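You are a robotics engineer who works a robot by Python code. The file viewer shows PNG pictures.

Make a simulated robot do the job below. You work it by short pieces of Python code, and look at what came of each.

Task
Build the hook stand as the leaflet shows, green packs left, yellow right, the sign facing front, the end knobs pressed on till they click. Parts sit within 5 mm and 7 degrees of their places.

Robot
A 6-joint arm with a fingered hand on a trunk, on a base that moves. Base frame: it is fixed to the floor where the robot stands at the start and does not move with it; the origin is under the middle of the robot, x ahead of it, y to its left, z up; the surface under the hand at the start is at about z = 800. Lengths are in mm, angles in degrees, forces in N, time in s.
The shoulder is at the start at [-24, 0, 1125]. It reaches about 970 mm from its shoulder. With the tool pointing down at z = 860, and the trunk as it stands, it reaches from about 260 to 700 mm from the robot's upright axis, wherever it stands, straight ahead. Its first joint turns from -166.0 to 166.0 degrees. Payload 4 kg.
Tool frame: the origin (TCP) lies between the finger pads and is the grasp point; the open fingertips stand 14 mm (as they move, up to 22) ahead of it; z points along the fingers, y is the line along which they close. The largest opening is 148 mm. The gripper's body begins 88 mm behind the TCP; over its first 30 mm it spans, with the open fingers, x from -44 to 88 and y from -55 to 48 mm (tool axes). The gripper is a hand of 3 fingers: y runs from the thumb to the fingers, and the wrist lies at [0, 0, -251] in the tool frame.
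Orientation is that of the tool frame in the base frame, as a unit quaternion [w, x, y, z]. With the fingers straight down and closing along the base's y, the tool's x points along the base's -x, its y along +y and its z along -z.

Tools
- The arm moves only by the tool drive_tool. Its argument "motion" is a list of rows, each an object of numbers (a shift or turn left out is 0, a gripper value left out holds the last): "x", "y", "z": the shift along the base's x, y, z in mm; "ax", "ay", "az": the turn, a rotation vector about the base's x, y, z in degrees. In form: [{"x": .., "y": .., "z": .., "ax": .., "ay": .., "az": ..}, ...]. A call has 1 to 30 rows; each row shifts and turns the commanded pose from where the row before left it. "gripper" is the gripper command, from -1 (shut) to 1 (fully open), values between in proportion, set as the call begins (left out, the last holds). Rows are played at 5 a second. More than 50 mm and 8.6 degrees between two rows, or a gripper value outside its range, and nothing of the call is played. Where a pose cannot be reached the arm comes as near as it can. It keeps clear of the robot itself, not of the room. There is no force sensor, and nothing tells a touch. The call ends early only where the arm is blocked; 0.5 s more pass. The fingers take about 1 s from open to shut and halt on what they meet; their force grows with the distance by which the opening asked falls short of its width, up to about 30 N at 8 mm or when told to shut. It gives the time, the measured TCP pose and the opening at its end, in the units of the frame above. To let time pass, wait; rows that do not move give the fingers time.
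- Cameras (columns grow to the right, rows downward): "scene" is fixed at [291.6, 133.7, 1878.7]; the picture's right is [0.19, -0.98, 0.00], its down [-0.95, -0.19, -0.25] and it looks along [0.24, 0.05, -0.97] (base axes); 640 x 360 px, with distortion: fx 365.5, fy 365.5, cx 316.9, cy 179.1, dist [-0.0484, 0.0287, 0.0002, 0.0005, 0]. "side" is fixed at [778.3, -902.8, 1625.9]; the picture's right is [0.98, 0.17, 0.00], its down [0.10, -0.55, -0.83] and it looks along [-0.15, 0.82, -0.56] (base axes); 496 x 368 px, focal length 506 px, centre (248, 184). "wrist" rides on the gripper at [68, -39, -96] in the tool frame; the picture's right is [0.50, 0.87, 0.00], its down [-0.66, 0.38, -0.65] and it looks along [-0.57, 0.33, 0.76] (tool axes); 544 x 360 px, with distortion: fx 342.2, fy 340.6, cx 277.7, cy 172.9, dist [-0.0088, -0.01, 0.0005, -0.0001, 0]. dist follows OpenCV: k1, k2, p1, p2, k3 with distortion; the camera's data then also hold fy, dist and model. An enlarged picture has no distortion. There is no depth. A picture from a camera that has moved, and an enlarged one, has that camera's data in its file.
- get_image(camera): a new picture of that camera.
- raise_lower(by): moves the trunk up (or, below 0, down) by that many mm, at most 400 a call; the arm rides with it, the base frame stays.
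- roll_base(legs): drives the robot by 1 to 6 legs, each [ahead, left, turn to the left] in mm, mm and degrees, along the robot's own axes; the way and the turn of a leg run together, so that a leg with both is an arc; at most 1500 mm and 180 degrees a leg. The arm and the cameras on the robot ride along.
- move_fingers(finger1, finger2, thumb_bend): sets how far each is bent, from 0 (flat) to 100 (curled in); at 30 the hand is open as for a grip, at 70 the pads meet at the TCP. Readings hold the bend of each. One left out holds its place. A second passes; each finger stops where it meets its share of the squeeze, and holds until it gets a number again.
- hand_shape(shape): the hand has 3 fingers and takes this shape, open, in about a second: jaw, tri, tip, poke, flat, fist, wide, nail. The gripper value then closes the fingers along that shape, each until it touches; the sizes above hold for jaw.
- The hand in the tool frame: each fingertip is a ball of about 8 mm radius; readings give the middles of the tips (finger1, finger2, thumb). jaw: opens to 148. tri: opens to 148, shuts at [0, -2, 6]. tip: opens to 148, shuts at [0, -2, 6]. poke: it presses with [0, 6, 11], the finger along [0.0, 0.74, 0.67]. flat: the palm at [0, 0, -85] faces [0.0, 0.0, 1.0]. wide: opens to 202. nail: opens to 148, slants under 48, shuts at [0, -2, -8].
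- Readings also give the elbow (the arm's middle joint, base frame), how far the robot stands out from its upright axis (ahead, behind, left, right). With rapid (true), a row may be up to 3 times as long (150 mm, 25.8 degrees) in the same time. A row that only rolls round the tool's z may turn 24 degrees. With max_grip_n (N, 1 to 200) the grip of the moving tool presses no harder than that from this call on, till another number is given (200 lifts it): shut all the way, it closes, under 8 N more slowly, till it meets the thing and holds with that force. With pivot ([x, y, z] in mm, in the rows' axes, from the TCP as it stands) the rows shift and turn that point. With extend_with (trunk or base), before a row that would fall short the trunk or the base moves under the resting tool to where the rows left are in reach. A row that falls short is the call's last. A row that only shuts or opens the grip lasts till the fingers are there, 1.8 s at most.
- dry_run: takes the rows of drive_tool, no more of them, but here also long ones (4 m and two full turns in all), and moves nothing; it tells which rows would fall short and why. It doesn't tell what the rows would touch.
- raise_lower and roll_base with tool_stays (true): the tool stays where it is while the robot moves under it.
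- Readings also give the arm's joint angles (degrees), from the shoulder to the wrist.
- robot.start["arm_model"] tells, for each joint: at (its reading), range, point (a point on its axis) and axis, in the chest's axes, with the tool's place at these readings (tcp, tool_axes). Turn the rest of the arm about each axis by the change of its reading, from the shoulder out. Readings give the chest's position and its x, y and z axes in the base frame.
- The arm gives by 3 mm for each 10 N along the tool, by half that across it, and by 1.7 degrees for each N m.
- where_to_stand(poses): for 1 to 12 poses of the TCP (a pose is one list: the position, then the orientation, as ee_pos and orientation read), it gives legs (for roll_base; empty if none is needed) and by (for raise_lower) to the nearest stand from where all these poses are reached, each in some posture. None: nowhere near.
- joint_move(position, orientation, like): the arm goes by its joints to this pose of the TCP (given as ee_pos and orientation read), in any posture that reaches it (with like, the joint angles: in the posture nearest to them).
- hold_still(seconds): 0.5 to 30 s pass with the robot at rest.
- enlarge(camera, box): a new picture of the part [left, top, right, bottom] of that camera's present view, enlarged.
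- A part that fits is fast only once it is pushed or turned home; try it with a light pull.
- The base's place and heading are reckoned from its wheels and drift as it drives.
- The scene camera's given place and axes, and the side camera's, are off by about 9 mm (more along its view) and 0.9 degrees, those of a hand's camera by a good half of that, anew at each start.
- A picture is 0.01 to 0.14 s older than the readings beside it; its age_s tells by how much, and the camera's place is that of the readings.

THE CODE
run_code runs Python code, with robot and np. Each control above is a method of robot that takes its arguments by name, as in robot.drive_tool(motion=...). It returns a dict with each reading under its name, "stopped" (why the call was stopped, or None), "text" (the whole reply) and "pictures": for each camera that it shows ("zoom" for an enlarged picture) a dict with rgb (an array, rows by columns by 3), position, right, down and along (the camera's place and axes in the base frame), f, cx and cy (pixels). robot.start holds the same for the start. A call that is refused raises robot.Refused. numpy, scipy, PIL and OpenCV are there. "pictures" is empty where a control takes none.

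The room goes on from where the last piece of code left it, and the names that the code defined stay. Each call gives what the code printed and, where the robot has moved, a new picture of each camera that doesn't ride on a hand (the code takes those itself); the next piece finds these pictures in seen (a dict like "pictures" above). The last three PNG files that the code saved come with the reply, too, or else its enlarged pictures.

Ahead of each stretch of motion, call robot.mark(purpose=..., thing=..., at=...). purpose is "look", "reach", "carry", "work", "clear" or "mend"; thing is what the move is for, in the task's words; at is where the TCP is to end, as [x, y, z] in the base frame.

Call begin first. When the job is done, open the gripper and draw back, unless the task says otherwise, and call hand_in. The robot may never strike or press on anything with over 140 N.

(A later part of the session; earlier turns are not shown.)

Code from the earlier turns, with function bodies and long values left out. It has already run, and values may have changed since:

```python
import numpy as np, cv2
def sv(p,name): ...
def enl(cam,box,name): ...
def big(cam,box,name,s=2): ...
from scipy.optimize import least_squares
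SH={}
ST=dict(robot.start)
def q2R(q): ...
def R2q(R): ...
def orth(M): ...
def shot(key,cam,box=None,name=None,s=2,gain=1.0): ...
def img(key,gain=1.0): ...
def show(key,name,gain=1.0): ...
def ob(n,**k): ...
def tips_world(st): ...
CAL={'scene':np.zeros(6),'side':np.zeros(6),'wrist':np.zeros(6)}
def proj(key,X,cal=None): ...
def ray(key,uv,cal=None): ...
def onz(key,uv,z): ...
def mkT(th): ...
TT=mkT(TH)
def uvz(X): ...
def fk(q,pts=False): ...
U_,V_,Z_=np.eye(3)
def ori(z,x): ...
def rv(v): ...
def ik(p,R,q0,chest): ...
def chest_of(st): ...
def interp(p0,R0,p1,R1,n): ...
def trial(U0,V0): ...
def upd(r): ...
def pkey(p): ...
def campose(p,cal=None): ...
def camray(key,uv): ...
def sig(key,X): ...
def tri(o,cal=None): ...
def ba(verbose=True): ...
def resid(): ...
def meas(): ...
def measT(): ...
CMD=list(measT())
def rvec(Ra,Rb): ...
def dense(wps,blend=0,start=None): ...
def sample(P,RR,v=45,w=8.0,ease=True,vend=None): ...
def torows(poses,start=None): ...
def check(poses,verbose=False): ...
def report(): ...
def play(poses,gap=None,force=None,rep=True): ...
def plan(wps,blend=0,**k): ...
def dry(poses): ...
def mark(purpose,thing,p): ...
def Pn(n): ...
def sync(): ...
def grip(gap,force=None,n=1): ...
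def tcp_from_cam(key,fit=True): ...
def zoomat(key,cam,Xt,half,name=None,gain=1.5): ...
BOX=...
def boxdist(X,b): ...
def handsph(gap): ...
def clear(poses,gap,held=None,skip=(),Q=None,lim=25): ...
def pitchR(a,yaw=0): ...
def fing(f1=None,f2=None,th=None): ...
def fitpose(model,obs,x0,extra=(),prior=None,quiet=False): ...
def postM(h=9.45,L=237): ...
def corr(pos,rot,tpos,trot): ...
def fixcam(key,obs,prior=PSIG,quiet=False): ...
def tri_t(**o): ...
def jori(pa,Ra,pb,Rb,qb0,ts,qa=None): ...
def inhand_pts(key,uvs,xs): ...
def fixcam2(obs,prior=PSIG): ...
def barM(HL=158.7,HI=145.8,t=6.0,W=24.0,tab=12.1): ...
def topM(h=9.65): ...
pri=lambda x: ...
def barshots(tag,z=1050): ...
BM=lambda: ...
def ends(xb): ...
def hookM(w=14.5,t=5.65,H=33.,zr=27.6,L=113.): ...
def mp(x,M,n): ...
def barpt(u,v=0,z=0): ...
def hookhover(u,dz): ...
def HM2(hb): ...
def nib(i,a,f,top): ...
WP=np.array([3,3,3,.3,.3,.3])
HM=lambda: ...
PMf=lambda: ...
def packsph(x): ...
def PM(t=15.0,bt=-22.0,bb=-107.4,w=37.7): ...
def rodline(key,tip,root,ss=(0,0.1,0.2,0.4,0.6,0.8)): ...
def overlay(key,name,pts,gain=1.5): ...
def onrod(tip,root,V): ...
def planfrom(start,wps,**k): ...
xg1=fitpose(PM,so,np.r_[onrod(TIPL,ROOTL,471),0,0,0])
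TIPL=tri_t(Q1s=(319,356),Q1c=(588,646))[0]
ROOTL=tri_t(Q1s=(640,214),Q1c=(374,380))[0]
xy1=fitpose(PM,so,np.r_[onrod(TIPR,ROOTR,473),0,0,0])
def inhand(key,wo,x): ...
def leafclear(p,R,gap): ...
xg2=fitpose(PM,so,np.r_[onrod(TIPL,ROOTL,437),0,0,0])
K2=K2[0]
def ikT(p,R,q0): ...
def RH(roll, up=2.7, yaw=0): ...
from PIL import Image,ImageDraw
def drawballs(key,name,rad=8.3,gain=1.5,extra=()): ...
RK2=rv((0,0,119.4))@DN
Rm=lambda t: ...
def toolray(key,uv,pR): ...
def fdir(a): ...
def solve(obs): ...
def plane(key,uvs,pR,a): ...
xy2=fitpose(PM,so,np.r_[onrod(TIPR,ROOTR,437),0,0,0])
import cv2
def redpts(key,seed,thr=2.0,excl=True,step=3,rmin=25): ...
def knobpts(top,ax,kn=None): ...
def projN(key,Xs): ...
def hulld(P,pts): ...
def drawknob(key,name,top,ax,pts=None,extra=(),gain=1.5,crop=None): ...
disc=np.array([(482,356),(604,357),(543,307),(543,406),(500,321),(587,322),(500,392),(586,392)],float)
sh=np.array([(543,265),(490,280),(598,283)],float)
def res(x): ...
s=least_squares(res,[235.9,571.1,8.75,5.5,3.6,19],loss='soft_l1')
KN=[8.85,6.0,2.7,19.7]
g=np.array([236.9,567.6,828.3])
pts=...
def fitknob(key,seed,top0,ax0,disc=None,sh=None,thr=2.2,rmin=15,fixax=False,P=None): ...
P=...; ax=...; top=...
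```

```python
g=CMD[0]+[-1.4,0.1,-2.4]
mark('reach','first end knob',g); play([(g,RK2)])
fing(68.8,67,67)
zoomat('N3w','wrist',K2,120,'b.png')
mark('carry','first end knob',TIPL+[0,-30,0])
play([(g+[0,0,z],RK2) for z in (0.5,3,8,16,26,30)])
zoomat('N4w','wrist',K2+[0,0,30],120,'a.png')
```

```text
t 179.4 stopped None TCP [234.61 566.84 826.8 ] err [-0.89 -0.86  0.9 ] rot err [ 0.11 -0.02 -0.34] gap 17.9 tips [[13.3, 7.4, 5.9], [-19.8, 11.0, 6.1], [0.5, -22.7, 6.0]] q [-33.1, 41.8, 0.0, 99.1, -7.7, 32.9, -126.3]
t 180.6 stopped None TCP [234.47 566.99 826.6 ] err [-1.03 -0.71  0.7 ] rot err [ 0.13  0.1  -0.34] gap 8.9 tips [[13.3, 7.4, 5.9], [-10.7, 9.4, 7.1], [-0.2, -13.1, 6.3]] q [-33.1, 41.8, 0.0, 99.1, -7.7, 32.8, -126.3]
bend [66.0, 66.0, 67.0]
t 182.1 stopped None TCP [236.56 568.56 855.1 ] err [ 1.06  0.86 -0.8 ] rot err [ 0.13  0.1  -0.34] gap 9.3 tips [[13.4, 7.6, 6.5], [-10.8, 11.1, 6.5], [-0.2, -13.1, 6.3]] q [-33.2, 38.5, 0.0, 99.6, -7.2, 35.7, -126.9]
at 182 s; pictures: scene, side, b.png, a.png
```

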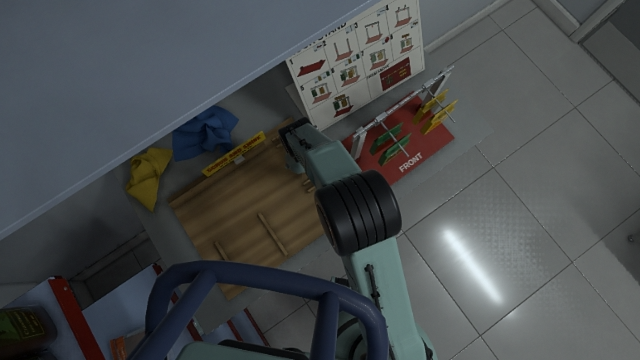

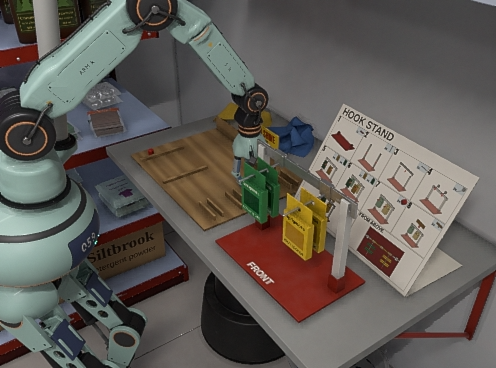

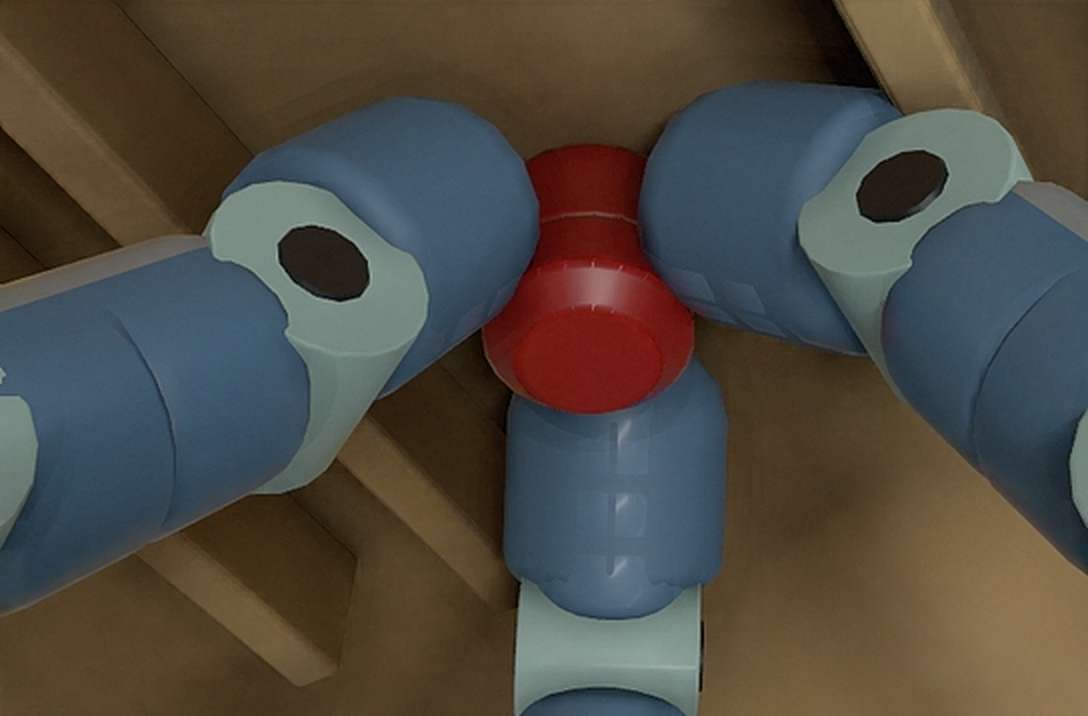

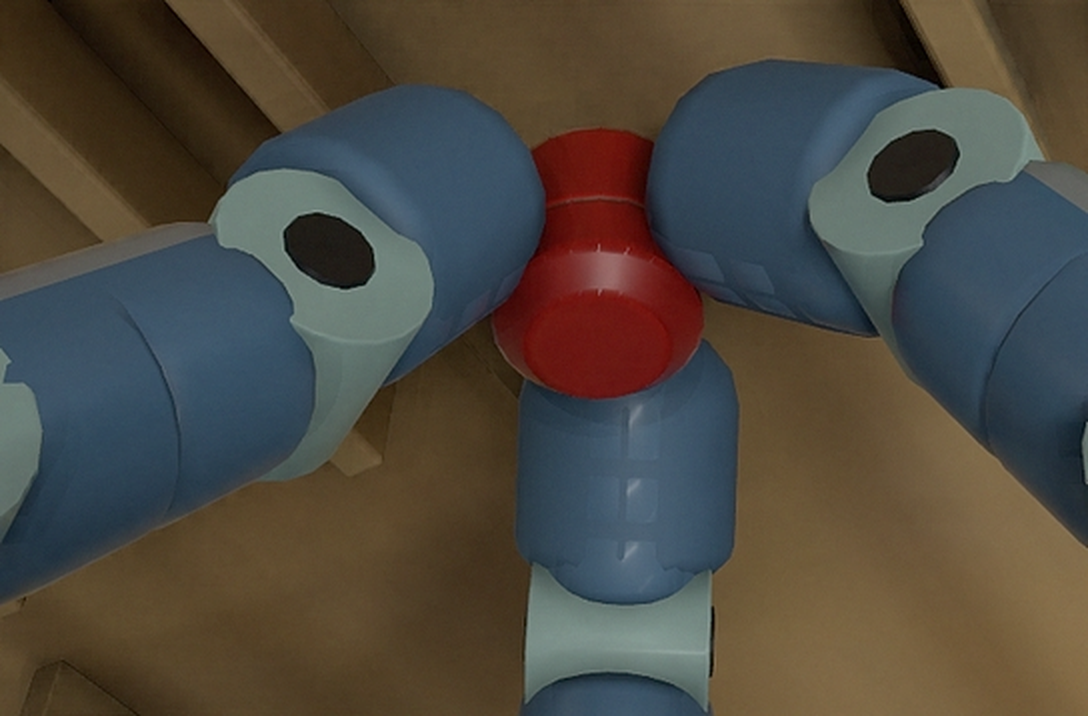

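```python
p,R=tcp_from_cam('N4w')
top,ax,P=fitknob('N4w',(597,345),p+R@np.array([0.5,1,0.5]),R[:,2],disc=[(524,343),(670,344),(597,291),(545,306),(650,307)],sh=[(597,250),(545,262),(655,265)])
drawknob('N4w','a.png',top,ax,P,crop=220)
KT=R.T@(top-p); KA=R.T@ax
rodL=(ROOTL-TIPL)/np.linalg.norm(ROOTL-TIPL); print(rodL)
RL=rv((np.degrees(rodL[2]),0,-np.degrees(rodL[0])))@rv((0,-120,0))@ori(V_,U_)
pl=TIPL-rodL*(10+19.7)-RL@KT; print(pl,ikT(pl,RL,[30,39,0,135,105,96,-120]))
c0=CMD[0].copy()
pa=np.array([238,552,905.]); pb=pl-rodL*22
way=jori(pa,RK2,pb,RL,[30,39,0,135,105,96,-120],np.linspace(0,1,11))
for p_,R_ in way: print(p_.round(0),R_[:,2].round(2))
```

```text
top [231.71 568.29 852.93] axis [ 0.03  0.04 -1.  ] res 4.03 | in tool [-3.43  3.48  1.94] [-0.02 -0.04  1.  ]
[-0.01  1.    0.05]
[ 430.44  364.66 1024.3 ] (array([  32.,   40.,    0.,  136.,  101.,   97., -121.]), np.float64(0.0), array([ 401.,  133., 1358.]), array([ 433.,  114., 1012.]))
qa [ -33.   31.    0.  103.   -6.   40. -128.] qb [  36.   40.    0.  136.   97.   97. -122.] 0.0
[238. 552. 905.] [ 0. -0. -1.]
[248. 487. 885.] [-0.16 -0.13 -0.98]
[244. 435. 879.] [-0.36 -0.19 -0.91]
[233. 399. 883.] [-0.56 -0.16 -0.81]
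[224. 381. 897.] [-0.73 -0.04 -0.69]
[223. 377. 917.] [-0.83  0.14 -0.55]
[236. 383. 940.] [-0.84  0.37 -0.4 ]
[266. 389. 963.] [-0.75  0.61 -0.26]
[312. 389. 986.] [-0.57  0.81 -0.14]
[ 369.  375. 1006.] [-0.31  0.95 -0.04]
[ 431.  343. 1023.] [-0.01  1.    0.05]
at 182 s; pictures: a.png
```

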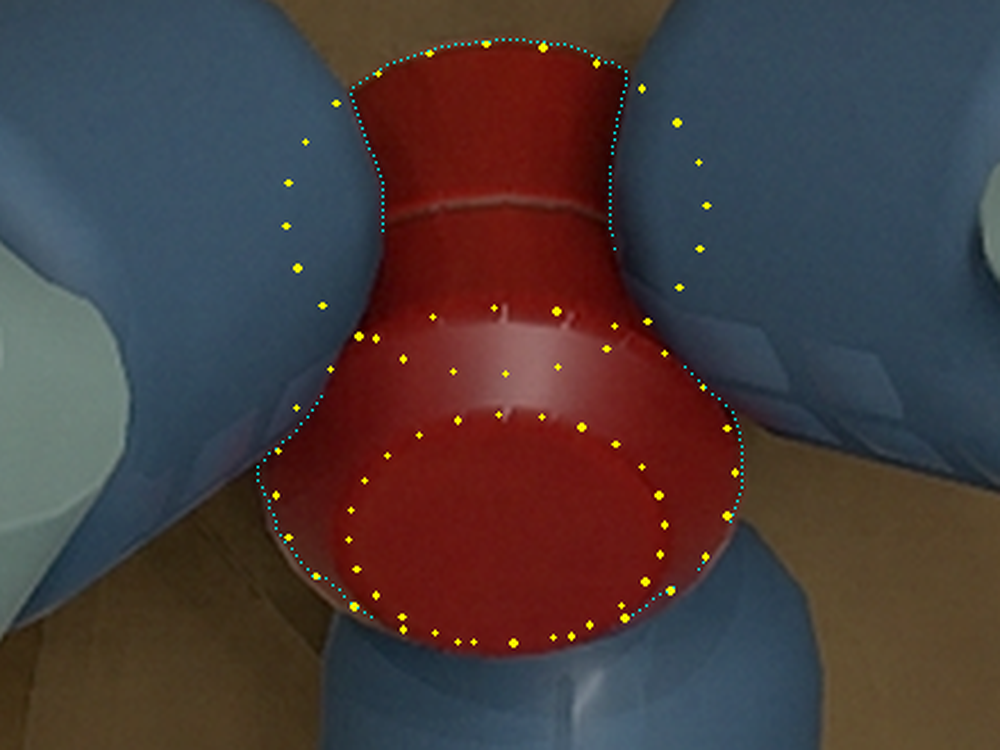

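```python
def redhull(key,seed,thr=2.2,rmin=15):
    A=redpts(key,seed,thr=thr,rmin=rmin,excl=False); P=redpts(key,seed,thr=thr,rmin=rmin)
    return P[hulld(A,P)>-0.8]
# seam height from the standing knob
def circ(top,ax,s,r=None):
    return knobpts(top+ax*s,ax,[KN[0],KN[0] if r is None else r,0,1])[0]
t0=np.array([234.49,571.28,826.9]); 
for s_ in (7.5,8,8.5,9,9.5): print(s_,hulld(projN('N1w',circ(t0,-Z_,s_,8.75)),np.array([(545,231),(490,245),(600,249.)])))
def fitknob2(views,top0,ax0,pri=(0.1,3),extra=None):
    """views: (key,P,disc,sh,seam,weight)"""
    e1=np.cross(ax0,[0.53,0.31,0.79]); e1/=np.linalg.norm(e1); e2=np.cross(ax0,e1)
    def un(x): a=ax0+e1*x[3]+e2*x[4]; return x[:3],a/np.linalg.norm(a)
    def res(x):
        top,ax=un(x); r=[]
        for key,P,disc,sh,seam,w in views:
            PP=[projN(key,c) for c in knobpts(top,ax)]
            if P is not None: r.append(hulld(np.vstack(PP),np.array(P,float))*w*min(1,3/np.sqrt(len(P))))
            if disc is not None: r.append(hulld(PP[0],np.array(disc,float))*w)
            if sh is not None: r.append(hulld(PP[1],np.array(sh,float))*w)
            if seam is not None: r.append(hulld(projN(key,circ(top,ax,SEAM)),np.array(seam,float))*w)
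        r.append(x[3:5]*pri[1]); r.append((x[:3]-top0)*pri[0])
        if extra is not None: r.append(extra(top,ax))
        return np.concatenate(r)
    s=least_squares(res,np.r_[top0,0,0],loss='soft_l1',f_scale=1); top,ax=un(s.x)
    print('top',top,'axis',ax.round(3),'res',np.abs(s.fun).mean().round(2),'sd',np.sqrt(np.abs(np.diag(np.linalg.pinv(s.jac.T@s.jac)))).round(3)); return top,ax
SEAM=8.6
P=redhull('N4w',(597,345))
top,ax=fitknob2([('N4w',P,[(524,343),(670,344),(597,291),(545,306),(650,307),(597,398)],[(597,250),(545,262),(655,265)],[(597,199),(552,204),(640,206)],1)],p+R@np.array([0.5,1,0.5]),R[:,2])
print(R.T@(top-p),(R.T@ax).round(3))
drawknob('N4w','a.png',top,ax,P,crop=220)
```

```text
7.5 [7.9  7.16 6.26]
8 [5.09 4.88 3.97]
8.5 [2.3  2.61 1.69]
9 [-0.48  0.36 -0.57]
9.5 [-3.25 -1.88 -2.82]
top [233.43 567.43 855.04] axis [-0.    0.01 -1.  ] res 0.69 sd [0.31 0.18 0.41 0.01 0.01]
[-1.84  2.4  -0.17] [-0.01 -0.    1.  ]
at 182 s; pictures: a.png
```

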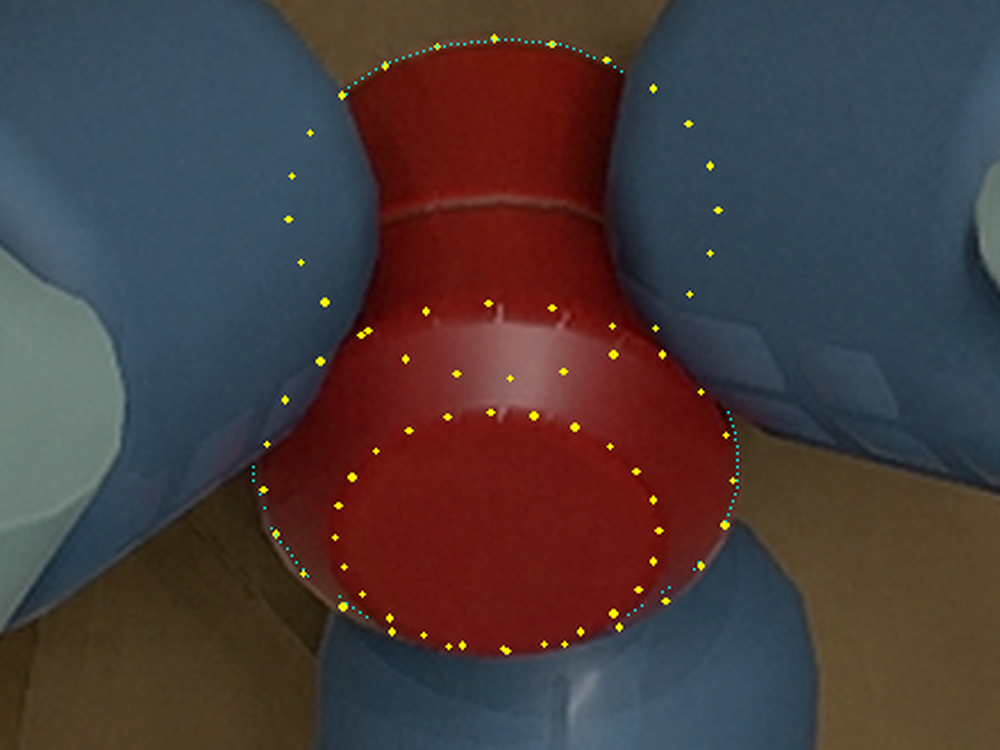

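```python
SEAM=8.9
KT=np.array([-0.7,1.7,-1.5])
pl=TIPL-rodL*(10+19.7)-RL@KT+[1.5,0,0.5]; pb=pl-rodL*16
print(rvec(RK2,RL),np.linalg.norm(rvec(RK2,RL)))
def Rmix(t):
    # tilt about U, roll about the tool's own axis
    A=rv((92.7*t,0,0))@RK2; A1=rv((92.7,0,0))@RK2; return A@rv(t*rvec(np.eye(3),A1.T@RL))
print(rvec(np.eye(3),(rv((92.7,0,0))@RK2).T@RL))
HK=np.array([[0,0,10,11.]])
wps=[(np.array([238,560,880.]),Rmix(0.02))]
for t,pp in ((0.15,(248,500,925)),(0.33,(272,430,962)),(0.52,(315,375,992)),(0.72,(365,348,1012)),(0.9,(410,340,1021))): wps.append((np.array(pp,float),Rmix(t)))
wps+=[(pb,RL),(pl,RL)]
ps=plan(wps,blend=24,v=45,w=8.2,vend=[0.45,0.2,0.07])
Q=check(ps,verbose=True); clear(ps,12,held=HK,Q=Q,lim=40); dry(ps)
```

```text
[   0.1   129.71 -123.66] 179.21520790771936
[ -0.45   0.69 179.41]
[237. 561. 873.] [ -33.   35.  102.   -6.   35. -125.] 0.0 [ 199.  323. 1380.  238.  554. 1124.]
[241. 543. 893.] [ -31.   30.  109.   -4.   30. -121.] 0.0 [ 200.  296. 1405.  243.  520. 1142.]
[244. 525. 907.] [ -30.   25.  116.   -1.   24. -118.] 0.0 [ 200.  272. 1424.  247.  486. 1154.]
[247. 506. 920.] [ -28.   20.  122.    2.   19. -116.] 0.0 [ 198.  246. 1441.  248.  452. 1165.]
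[252. 490. 931.] [ -26.   17.  127.   12.   15. -121.] 0.0 [ 198.  224. 1453.  254.  419. 1171.]
[257. 474. 939.] [ -23.   14.  132.   32.   12. -136.] 0.0 [ 198.  205. 1463.  262.  388. 1174.]
[262. 458. 947.] [ -20.   11.  136.   60.   10. -159.] 0.0 [ 196.  186. 1470.  268.  358. 1177.]
[268. 443. 955.] [ -17.    8.  140.   78.   12. -172.] 3.6 [ 193.  168. 1477.  272.  331. 1181.]
[274. 428. 963.] [ -14.    5.  142.   83.   15. -172.] 10.4 [ 188.  152. 1483.  280.  310. 1187.]
[283. 416. 970.] [  -9.    4.  144.   86.   20. -172.] 14.5 [ 188.  141. 1486.  295.  287. 1189.]
[292. 405. 976.] [  -3.    3.  145.   90.   25. -172.] 17.1 [ 188.  133. 1488.  308.  264. 1189.]
[301. 393. 982.] [   2.    2.  147.   93.   31. -172.] 18.3 [ 189.  127. 1489.  319.  239. 1186.]
[310. 381. 989.] [   8.    4.  147.   94.   38. -172.] 20.6 [ 202.  129. 1485.  337.  218. 1177.]
[320. 373. 994.] [  14.    7.  147.   95.   45. -172.] 22.1 [ 220.  132. 1480.  354.  196. 1165.]
[330. 367. 998.] [  19.    9.  147.   95.   51. -170.] 19.8 [ 238.  132. 1474.  366.  176. 1153.]
[ 340.  362. 1002.] [  23.   12.  147.   95.   57. -168.] 17.4 [ 256.  131. 1467.  374.  158. 1141.]
[ 350.  356. 1006.] [  26.   15.  147.   95.   62. -165.] 15.1 [ 273.  129. 1460.  380.  142. 1129.]
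[ 360.  351. 1010.] [  29.   17.  147.   96.   67. -162.] 13.0 [ 290.  125. 1452.  384.  127. 1118.]
[ 370.  347. 1013.] [  32.   20.  147.   97.   71. -158.] 8.1 [ 306.  122. 1443.  387.  115. 1105.]
[ 380.  345. 1015.] [  33.   23.  147.   98.   76. -155.] 0.3 [ 322.  120. 1433.  387.  107. 1092.]
[ 390.  344. 1017.] [  35.   26.  145.   97.   80. -149.] 0.0 [ 341.  118. 1421.  397.  101. 1078.]
[ 400.  342. 1019.] [  36.   29.  143.   97.   84. -143.] 0.0 [ 357.  115. 1408.  406.   95. 1064.]
[ 410.  341. 1021.] [  36.   32.  142.   97.   88. -137.] 0.0 [ 372.  114. 1394.  413.   92. 1050.]
[ 420.  345. 1022.] [  36.   36.  139.   97.   92. -131.] 0.0 [ 387.  116. 1379.  424.   94. 1034.]
[ 430.  350. 1022.] [  35.   39.  136.   98.   95. -124.] 0.0 [ 399.  121. 1364.  433.   99. 1019.]
[ 434.  357. 1023.] [  34.   40.  135.   99.   97. -121.] 0.0 [ 403.  126. 1357.  437.  106. 1012.]
[ 435.  365. 1023.] [  32.   40.  135.  101.   97. -120.] 0.0 [ 402.  133. 1357.  437.  115. 1011.]
[ 435.  368. 1023.] [  32.   40.  135.  101.   97. -120.] 0.0 [ 402.  135. 1357.  437.  118. 1012.]
rows 28 ik err 22.1 end q [  32.   40.    0.  135.  101.   97. -120.] max dq [ 6.  5.  0.  7. 28.  7. 23.] min|q6| 10.0
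clearance (mm,row) {('hand', 'postL'): (31, 0), ('hand', 'xbar'): (33, 1), ('hand', 'holdY1'): (37, 0), ('hand', 'holdG2'): (34, 0), ('held', 'holdY1'): (35, 0), ('held', 'holdG2'): (35, 0), ('held', 'rodL'): (7, 27), ('hand', 'rodL'): (14, 27), ('held', 'G2'): (38, 27)}
would fall short: row 8, 9, 10, 11, 12, 13 (row 8: joint 6 at its end (1 is at the shoulder); short by 4.0 mm and 2.0 degrees; another posture of the arm reaches the last pose; with extend_with the robot looks for a place from which the rows are in reach)
fingertips at the last pose, as now bent (base frame): [[571.0, -28.0, 1039.0], [583.0, -38.0, 1019.0], [564.0, -20.0, 1017.0]]
at 182 s; pictures: scene, side
```

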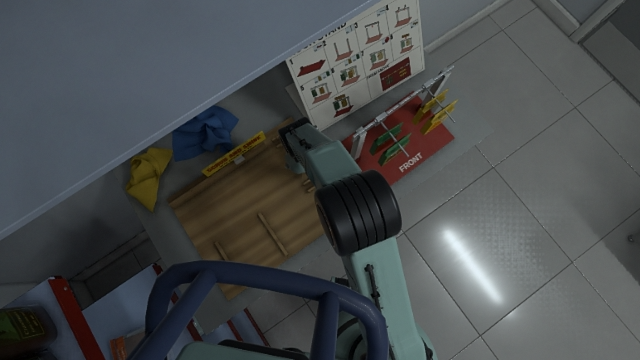

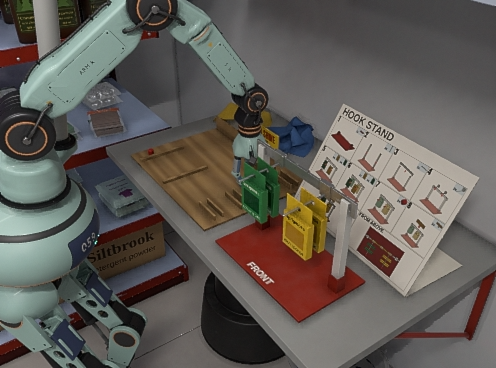

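```python
from scipy.optimize import minimize
ch=chest_of(ST)
def fkT(q):
    p,R,P=fk(q,True); return uvz(ch[0]+ch[1]@p),TT.T@ch[1]@R,uvz(ch[1]@P[2]+ch[0]),uvz(ch[1]@P[4]+ch[0])
def mindist(q,gap,held=None,skip=()):
    p,R,e,w=fkT(q); H=handsph(gap); X=p+H[:,:3]@R.T; r=H[:,3]
    if held is not None: X=np.r_[X,p+held[:,:3]@R.T]; r=np.r_[r,held[:,3]]
    t=np.linspace(0,1,5)[:,None]; X=np.r_[X,e+(w-e)*t]; r=np.r_[r,np.linspace(80,60,5)]
    B=[b for n,b in BOX.items() if n not in skip]; lo=np.array([b[0] for b in B],float); hi=np.array([b[1] for b in B],float)
    D=np.linalg.norm(np.maximum(np.maximum(lo[None]-X[:,None],X[:,None]-hi[None]),0),axis=2)-r[:,None]
    return D.min()
def jpath(qa,qb,gap,held=None,want=45,n=16,va=None,vb=None,qlim=None):
    ts=np.linspace(0,1,n+1); J=[0,1,3,4,5,6]
    def path(x,ts=ts):
        Q=qa+(qb-qa)*ts[:,None]; Q=Q.copy()
        for k in range(3): Q[:,J]+=np.sin((k+1)*np.pi*ts)[:,None]*x[6*k:6*k+6]
        return Q
    da,db=mindist(qa,gap,held),mindist(qb,gap,held)
    need=np.minimum(want,np.minimum(da+ts*n*12,db+(1-ts)*n*8))
    def res(x):
        Q=path(x); F=[fkT(q) for q in Q]; P=np.array([f[0] for f in F]); W=np.array([f[3] for f in F])
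        d=np.array([mindist(q,gap,held) for q in Q]); rot=np.array([rvec(F[i][1],F[i+1][1]) for i in range(n)])
        r=[np.diff(P,axis=0).ravel()*0.1,np.diff(P,2,axis=0).ravel()*0.4,np.diff(W,axis=0).ravel()*0.05,rot.ravel()*0.5,np.diff(Q,axis=0).ravel()*0.3,np.maximum(need-d,0)*1.0,np.maximum(Q[:,3]-140,0)*2,np.maximum(18-Q[:,5],0)*2,np.maximum(np.abs(Q[:,6])-160,0)*2]
        if qlim is not None: r.append(qlim(Q))
        if va is not None: v=P[1]-P[0]; r.append((v/np.linalg.norm(v)-va)*10)
        if vb is not None: v=P[-1]-P[-2]; r.append((v/np.linalg.norm(v)-vb)*10)
        return np.concatenate(r)
    s=least_squares(res,np.zeros(18),x_scale=5,diff_step=None,max_nfev=40)
    Q=path(s.x,np.linspace(0,1,41)); print('min clear',min(mindist(q,gap,held) for q in Q[4:-4]).round(0))
    return [fkT(q)[:2] for q in Q]
pa=np.array([237,562,885.])
qa=ik(TT@pa,TT@RK2,np.array(ST['joint angles']),ch)[0]; qb=ik(TT@pb,TT@RL,np.array([30,39,0,135,105,96,-120.]),ch)[0]
import time; t0=time.time()
way=jpath(qa,qb,12,HK,va=np.array([0,-0.7,0.7]),vb=np.array([0.7,0.7,0])); print(time.time()-t0)
ps=plan(way+[(pl,RL)],blend=16,v=45,w=8.2,vend=[0.45,0.2,0.07])
Q=check(ps,verbose=True); clear(ps,12,held=HK,Q=Q,lim=45); dry(ps)
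```

```text
min clear 37.0
13.219400644302368
[236. 563. 876.] [ -33.   36.  100.   -7.   38. -128.] 0.0 [ 198.  326. 1377.  237.  563. 1126.]
[234. 545. 893.] [ -31.   32.  104.   -1.   38. -127.] 0.0 [ 202.  307. 1395.  249.  543. 1144.]
[231. 527. 903.] [ -29.   29.  108.    6.   37. -127.] 0.0 [ 207.  292. 1407.  262.  521. 1152.]
[229. 510. 912.] [ -27.   26.  111.   12.   37. -127.] 0.0 [ 211.  276. 1418.  274.  499. 1159.]
[229. 494. 922.] [ -24.   24.  115.   18.   38. -127.] 0.0 [ 215.  260. 1427.  288.  476. 1165.]
[231. 477. 931.] [ -21.   22.  117.   24.   39. -128.] 0.0 [ 219.  245. 1436.  303.  453. 1170.]
[235. 460. 940.] [ -18.   20.  120.   30.   40. -129.] 0.0 [ 224.  231. 1442.  322.  428. 1173.]
[241. 443. 948.] [ -13.   18.  122.   36.   43. -131.] 0.0 [ 231.  218. 1447.  343.  403. 1174.]
[250. 428. 957.] [  -8.   18.  124.   40.   47. -132.] 0.0 [ 239.  207. 1449.  366.  376. 1173.]
[261. 413. 964.] [  -3.   18.  125.   45.   51. -134.] 0.0 [ 250.  197. 1449.  390.  347. 1168.]
[272. 399. 971.] [   3.   18.  126.   49.   56. -136.] 0.0 [ 262.  189. 1447.  413.  317. 1162.]
[285. 387. 978.] [   8.   19.  126.   52.   60. -137.] 0.0 [ 275.  180. 1444.  434.  287. 1153.]
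[298. 377. 984.] [  13.   20.  127.   55.   64. -138.] 0.0 [ 289.  172. 1439.  450.  256. 1143.]
[311. 367. 990.] [  18.   22.  128.   58.   68. -138.] 0.0 [ 304.  163. 1434.  462.  226. 1131.]
[324. 358. 996.] [  22.   24.  128.   62.   72. -138.] 0.0 [ 317.  154. 1428.  471.  197. 1119.]
[ 338.  351. 1001.] [  26.   25.  129.   65.   75. -138.] 0.0 [ 331.  145. 1422.  475.  171. 1107.]
[ 351.  345. 1005.] [  30.   27.  130.   68.   78. -137.] 0.0 [ 343.  135. 1415.  476.  147. 1094.]
[ 364.  341. 1009.] [  32.   29.  131.   72.   81. -136.] 0.0 [ 355.  127. 1407.  475.  127. 1081.]
[ 378.  338. 1013.] [  35.   31.  132.   76.   84. -134.] 0.0 [ 366.  120. 1400.  471.  112. 1068.]
[ 391.  337. 1016.] [  36.   33.  133.   80.   87. -132.] 0.0 [ 376.  115. 1391.  465.  101. 1055.]
[ 404.  339. 1019.] [  37.   35.  133.   85.   90. -129.] 0.0 [ 385.  113. 1382.  458.   95. 1043.]
[ 417.  343. 1021.] [  36.   37.  134.   90.   93. -126.] 0.0 [ 393.  115. 1372.  451.   95. 1030.]
[ 429.  349. 1023.] [  35.   39.  135.   95.   96. -123.] 0.0 [ 401.  119. 1362.  442.   99. 1017.]
[ 434.  357. 1023.] [  34.   40.  135.   99.   97. -121.] 0.0 [ 404.  126. 1357.  438.  106. 1012.]
[ 435.  365. 1023.] [  32.   40.  135.  101.   97. -120.] 0.0 [ 402.  133. 1357.  437.  115. 1011.]
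[ 435.  368. 1023.] [  32.   40.  135.  101.   97. -120.] 0.0 [ 402.  135. 1357.  437.  118. 1012.]
rows 26 ik err 0.0 end q [  32.   40.    0.  135.  101.   97. -120.] max dq [6. 4. 0. 4. 6. 4. 3.] min|q6| 37.0
clearance (mm,row) {('hand', 'postL'): (30, 0), ('hand', 'xbar'): (25, 1), ('hand', 'holdY1'): (38, 0), ('hand', 'holdG2'): (37, 0), ('held', 'holdY1'): (36, 0), ('held', 'holdG2'): (38, 0), ('hand', 'G2'): (42, 11), ('hand', 'rodL'): (14, 25), ('held', 'rodL'): (7, 25), ('held', 'G2'): (38, 25)}
every row is in reach
fingertips at the last pose, as now bent (base frame): [[571.0, -28.0, 1039.0], [584.0, -38.0, 1019.0], [564.0, -20.0, 1017.0]]
at 182 s; pictures: scene, side
```

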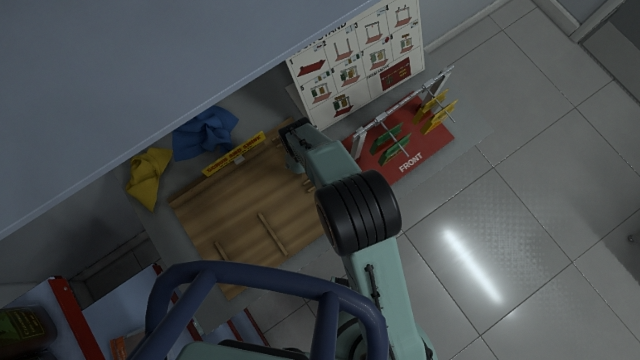

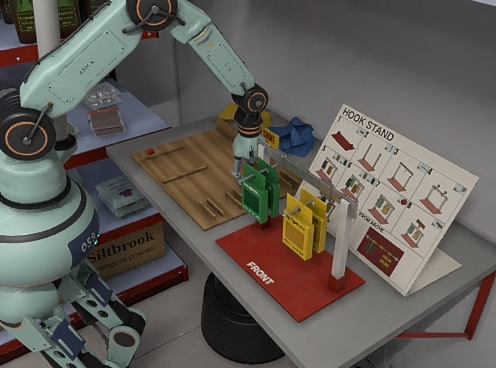

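```python
mark('carry','first end knob',pl); play(ps)
zoomat('N5w','wrist',TIPL+[0,-12,0],120,'a.png')
zoomat('N5s','side',TIPL+[0,-12,0],42,'b.png')
zoomat('N5c','scene',TIPL+[0,-12,0],45,'c.png',gain=2)
```

```text
t 187.6 stopped None TCP [ 434.8   368.21 1022.4 ] err [-0.01  0.02 -1.1 ] rot err [-0.1   0.3  -0.02] gap 9.6 tips [[15.0, 6.5, 7.6], [-9.3, 9.1, 6.7], [-0.2, -13.1, 6.3]] q [31.8, 39.7, 0.0, 134.9, 101.4, 96.7, -120.0]
at 188 s; pictures: scene, side, a.png, b.png, c.png
```

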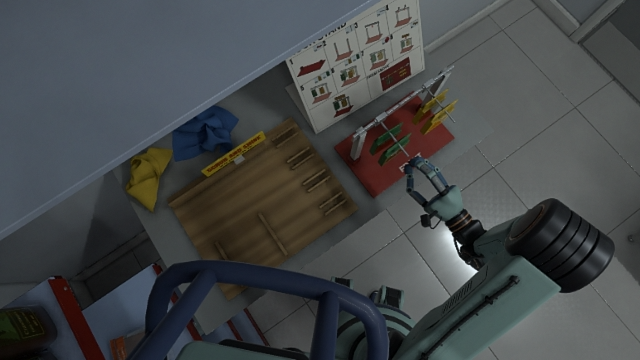

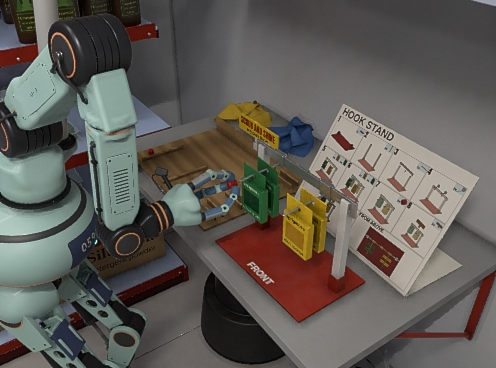

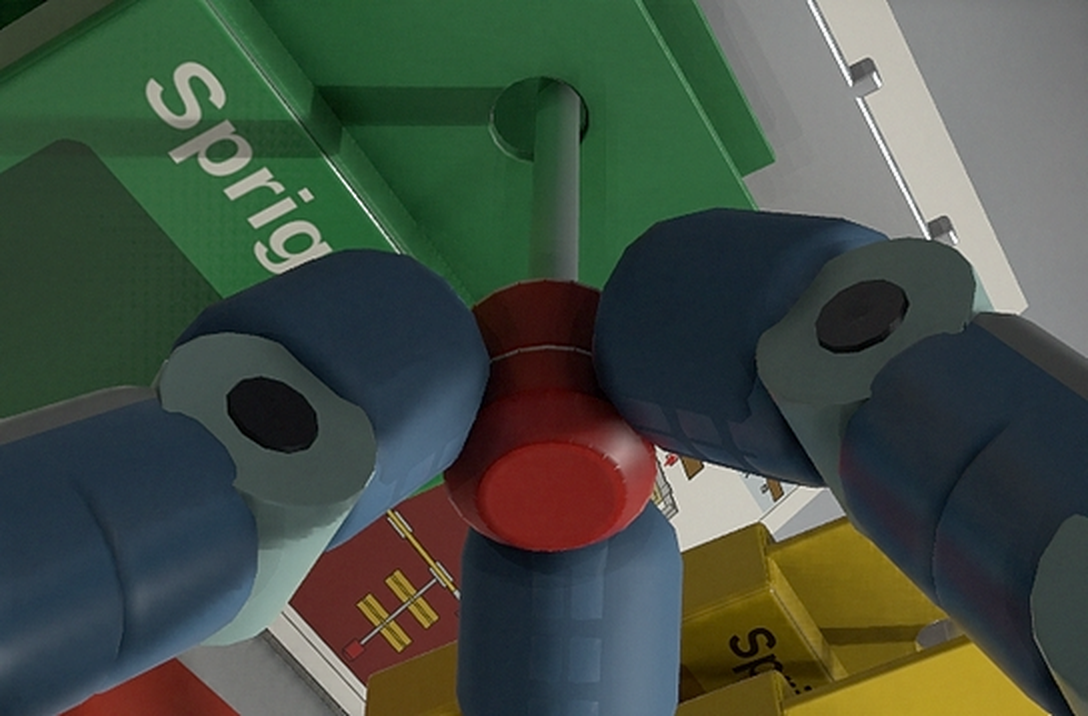

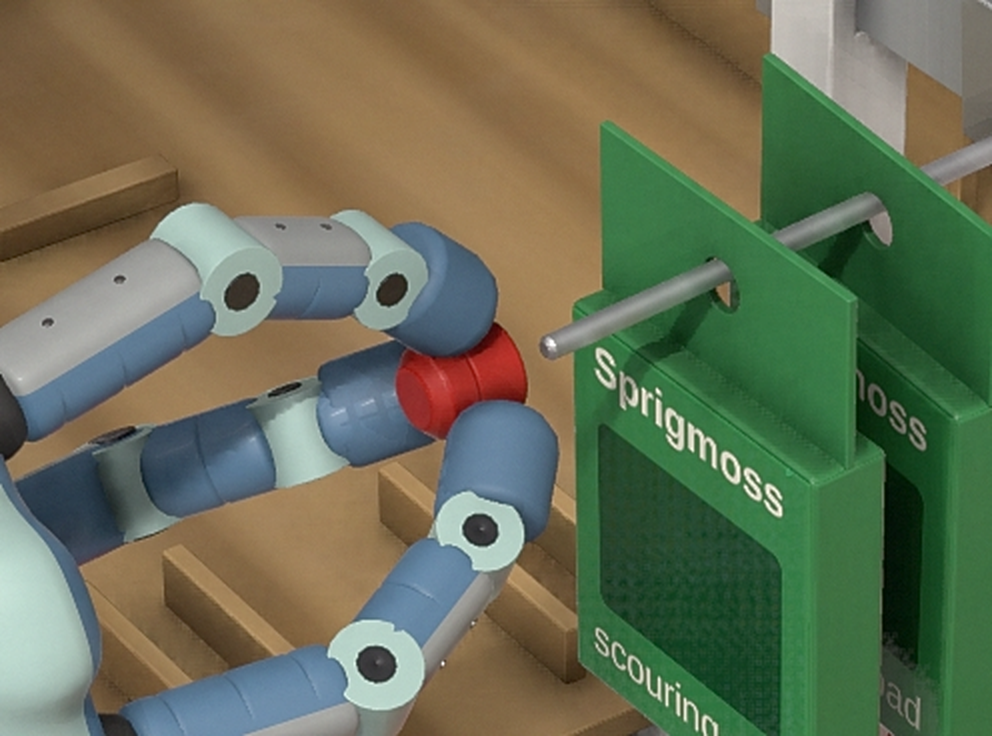

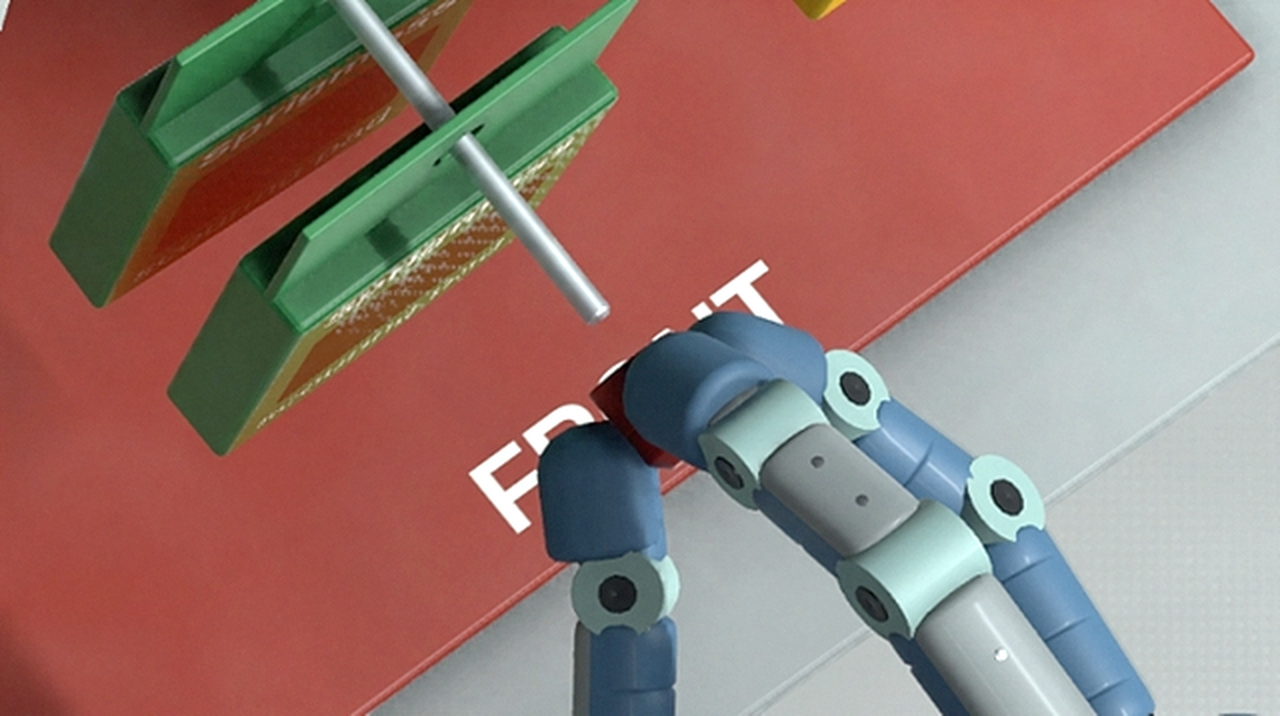

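```python
tp,e=tri_t(N5s=(548,347),N5c=(598,314)); print('tip',tp,e,TIPL)
r2,e=tri_t(N5s=(722,270),N5c=(463,146)); print('rod at pack',r2,e,onrod(TIPL,ROOTL,r2[1]))
def fixcam3(key,pts,lines,prior=WP):
    pk=pkey(SH[key])
    def res(d):
        CAL['pose'][pk]=d; r=[]
        for X,uv,w in pts:
            c,dd=ray(key,uv); r+=list(np.cross(TT@np.array(X,float)-c,dd)/w)
        for A,B,uv,w in lines:
            c,dd=ray(key,uv); n=np.cross(TT@(B-A),dd); n/=np.linalg.norm(n); r.append(n@(TT@A-c)/w)
        return np.r_[r,d/prior]
    s=least_squares(res,np.zeros(6),loss='soft_l1',f_scale=2); res(s.x)
    print('camfix',s.x,s.fun[:-6].round(1)); t=tcp_from_cam(key)[0]; print('TCP fit',t,'fit-CMD',t-CMD[0]); return t
for nm,X in (('G2h',mp(xg2,PM(),'hf')),('G1TR',mp(xg1,PM(),'TR')),('nib3',nib(3,'L','F',True)),('nib4',nib(4,'L','F',True)),('Y1ftl',mp(xy1,PM(),'ftl')),('Y1TL',mp(xy1,PM(),'TL')),('Y2ftl',mp(xy2,PM(),'ftl')),('Y2TL',mp(xy2,PM(),'TL'))): print(nm,proj('N5w',TT@X).round(0))
t=fixcam3('N5w',[(mp(xg2,PM(),'hf'),(538,119),0.5),(mp(xg1,PM(),'TR'),(773,160),0.7)],[(tp,ROOTL,(558,95),0.15),(tp,ROOTL,(554,272),0.1)])
Pw=redhull('N5w',(552,492),thr=1.9,rmin=12); Ps=redhull('N5s',(420,398),thr=2.2)
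Vw=('N5w',Pw,[(478,493),(626,493),(552,441),(500,456),(604,456)],[(552,391),(500,403),(606,405)],[(548,348),(500,355),(590,351)],1)
Vs=('N5s',Ps,[(397,388),(408,369),(423,384),(431,410),(420,425),(403,411)],None,[(467,357),(476,378),(480,400)],1.5)
Vc=('N5c',[(590,396),(600,410),(648,463)],None,None,None,1.5)
p,R=tcp_from_cam('N5w')
top,ax=fitknob2([Vw,Vs,Vc],p+R@KT,R[:,2]); print('in tool',R.T@(top-p),(R.T@ax).round(3))
mouth=top+ax*KN[3]; print('mouth',mouth,'rod there',onrod(tp,ROOTL,mouth[1]),'rod dir',(ROOTL-tp)/np.linalg.norm(ROOTL-tp))
rp=[tp+(ROOTL-tp)*s for s in np.linspace(-0.3,0.36,23)]
drawknob('N5w','a.png',top,ax,Pw,extra=rp,crop=300); drawknob('N5s','b.png',top,ax,Ps,extra=rp,crop=150); drawknob('N5c','c.png',top,ax,None,extra=rp,crop=200,gain=2)
```

```text
tip [ 434.68  396.02 1024.17] [0.29 0.28] [ 434.88  396.37 1024.59]
rod at pack [ 434.64  434.19 1026.33] [1.14 1.07] [ 434.53  434.19 1026.39]
G2h [532. 102.]
G1TR [774. 142.]
nib3 [866.  65.]
nib4 [942. 221.]
Y1ftl [760. 573.]
Y1TL [957. 462.]
Y2ftl [774. 737.]
Y2TL [993. 617.]
camfix [-2.33 -1.36 -2.35  0.09  0.24  0.08] [-0.3  1.4  1.  -0.5  1.7  0.2  0.2  0.4]
TCP fit [ 431.48  367.39 1022.48] fit-CMD [-3.34 -0.81 -1.02]
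top [ 433.71  367.03 1023.72] axis [-0.    1.   -0.02] res 2.43 sd [0.06 0.05 0.06 0.01 0.01]
in tool [-0.02  2.56 -0.31] [-0.06 -0.03  1.  ]
mouth [ 433.69  386.73 1023.41] rod there [ 434.75  386.73 1023.69] rod dir [-0.01  1.    0.05]
at 188 s; pictures: a.png, b.png, c.png
```

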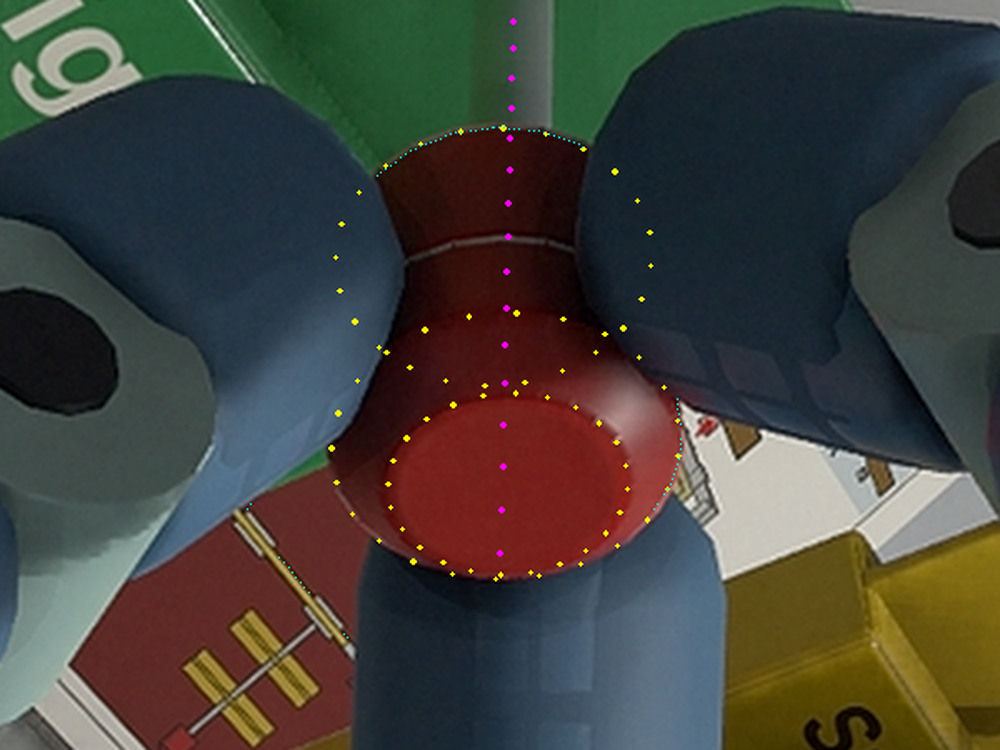

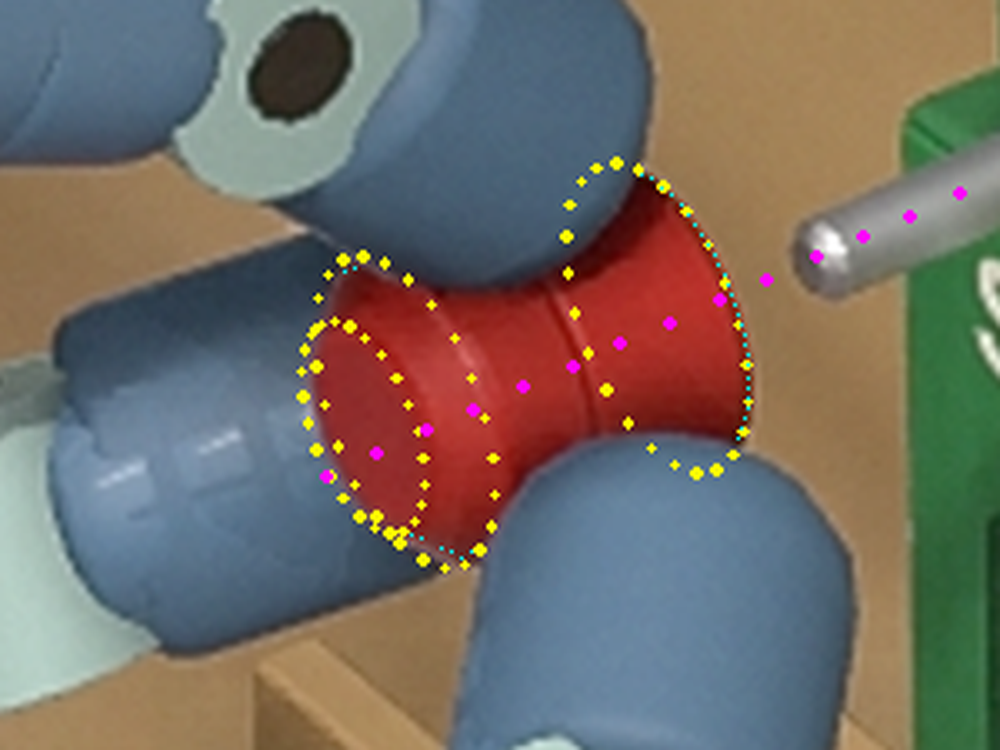

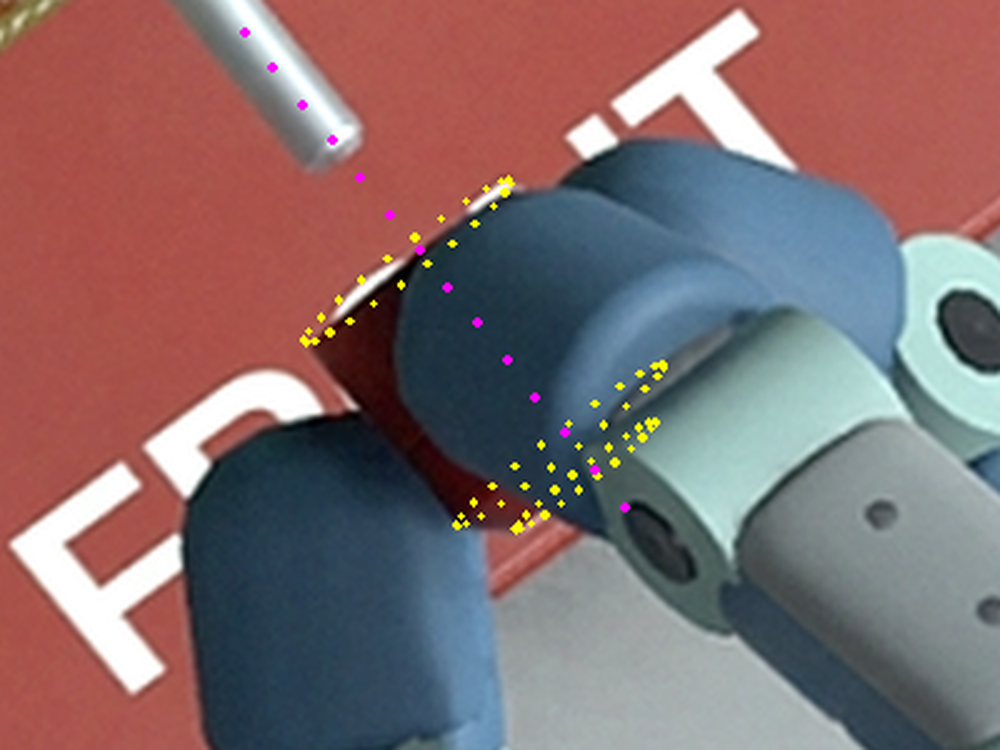

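```python
Pw=np.array([q for q in Pw if q[0]>445 and q[1]<560 and not (q[0]<520 and q[1]>500)])
Pw=np.r_[Pw,[(443,472),(452,506),(468,526),(552,551)]]
show('N5s','b.png',gain=1.5); Image.open('b.png').crop((380,300,580,450)).resize((1200,900),Image.LANCZOS).save('b.png')
Vw=('N5w',Pw,)+Vw[2:]
def fitknob3(views,top0,ax0):
    global KN,SEAM
    e1=np.cross(ax0,[0.53,0.31,0.79]); e1/=np.linalg.norm(e1); e2=np.cross(ax0,e1); K0=np.array(KN+[SEAM])
    def un(x): a=ax0+e1*x[3]+e2*x[4]; return x[:3],a/np.linalg.norm(a)
    def res(x):
        top,ax=un(x); r=[]; kn=list(x[5:9])
        for key,P,disc,sh,seam,w in views:
            PP=[projN(key,c) for c in knobpts(top,ax,kn)]
            if P is not None: r.append(hulld(np.vstack(PP),np.array(P,float))*w*min(1,3/np.sqrt(len(P))))
            if disc is not None: r.append(hulld(PP[0],np.array(disc,float))*w)
            if sh is not None: r.append(hulld(PP[1],np.array(sh,float))*w)
            if seam is not None: r.append(hulld(projN(key,circ(top,ax,x[9],kn[0])),np.array(seam,float))*w)
        r.append(x[3:5]*3); r.append((x[5:]-K0)*1.5)
        return np.concatenate(r)
    s=least_squares(res,np.r_[top0,0,0,K0],loss='soft_l1',f_scale=1); top,ax=un(s.x)
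    print('top',top,'axis',ax.round(3).tolist(),'size',s.x[5:],'res',np.abs(s.fun).mean().round(2),'sd',np.sqrt(np.abs(np.diag(np.linalg.pinv(s.jac.T@s.jac)))).round(3).tolist()); return top,ax,s.x[5:]
top,ax,sz=fitknob3([Vw,Vs,Vc],top,ax)
mouth=top+ax*sz[3]; print('mouth',mouth,'rod there',onrod(tp,ROOTL,mouth[1]),(R.T@ax).round(3).tolist())
t2,a2,sz2=fitknob3([Vw],top,ax); print((R.T@a2).round(3).tolist())
t2,a2,sz2=fitknob3([Vs,Vc],top,ax); print(t2+a2*sz2[3])
```

```text
top [ 433.99  367.51 1023.53] axis [-0.021, 0.999, 0.029] size [ 8.89  6.11  2.89 18.95  8.84] res 0.56 sd [0.071, 0.092, 0.066, 0.008, 0.006, 0.05, 0.072, 0.134, 0.119, 0.152]
mouth [ 433.6   386.44 1024.08] rod there [ 434.75  386.44 1023.67] [-0.011, -0.022, 1.0]
top [ 433.59  366.71 1023.74] axis [-0.008, 1.0, 0.008] size [ 8.89  6.19  2.88 19.41  9.28] res 0.32 sd [2.745, 3.599, 1.493, 0.02, 0.008, 0.348, 0.24, 0.175, 0.615, 0.325]
[-0.036, -0.021, 0.999]
top [ 433.41  367.8  1023.51] axis [-0.008, 1.0, -0.02] size [ 8.43  5.46  2.93 19.28  8.85] res 0.41 sd [0.332, 0.237, 0.296, 0.014, 0.023, 0.147, 0.151, 0.274, 0.158, 0.172]
[ 433.26  387.07 1023.13]
at 188 s; pictures: b.png
```

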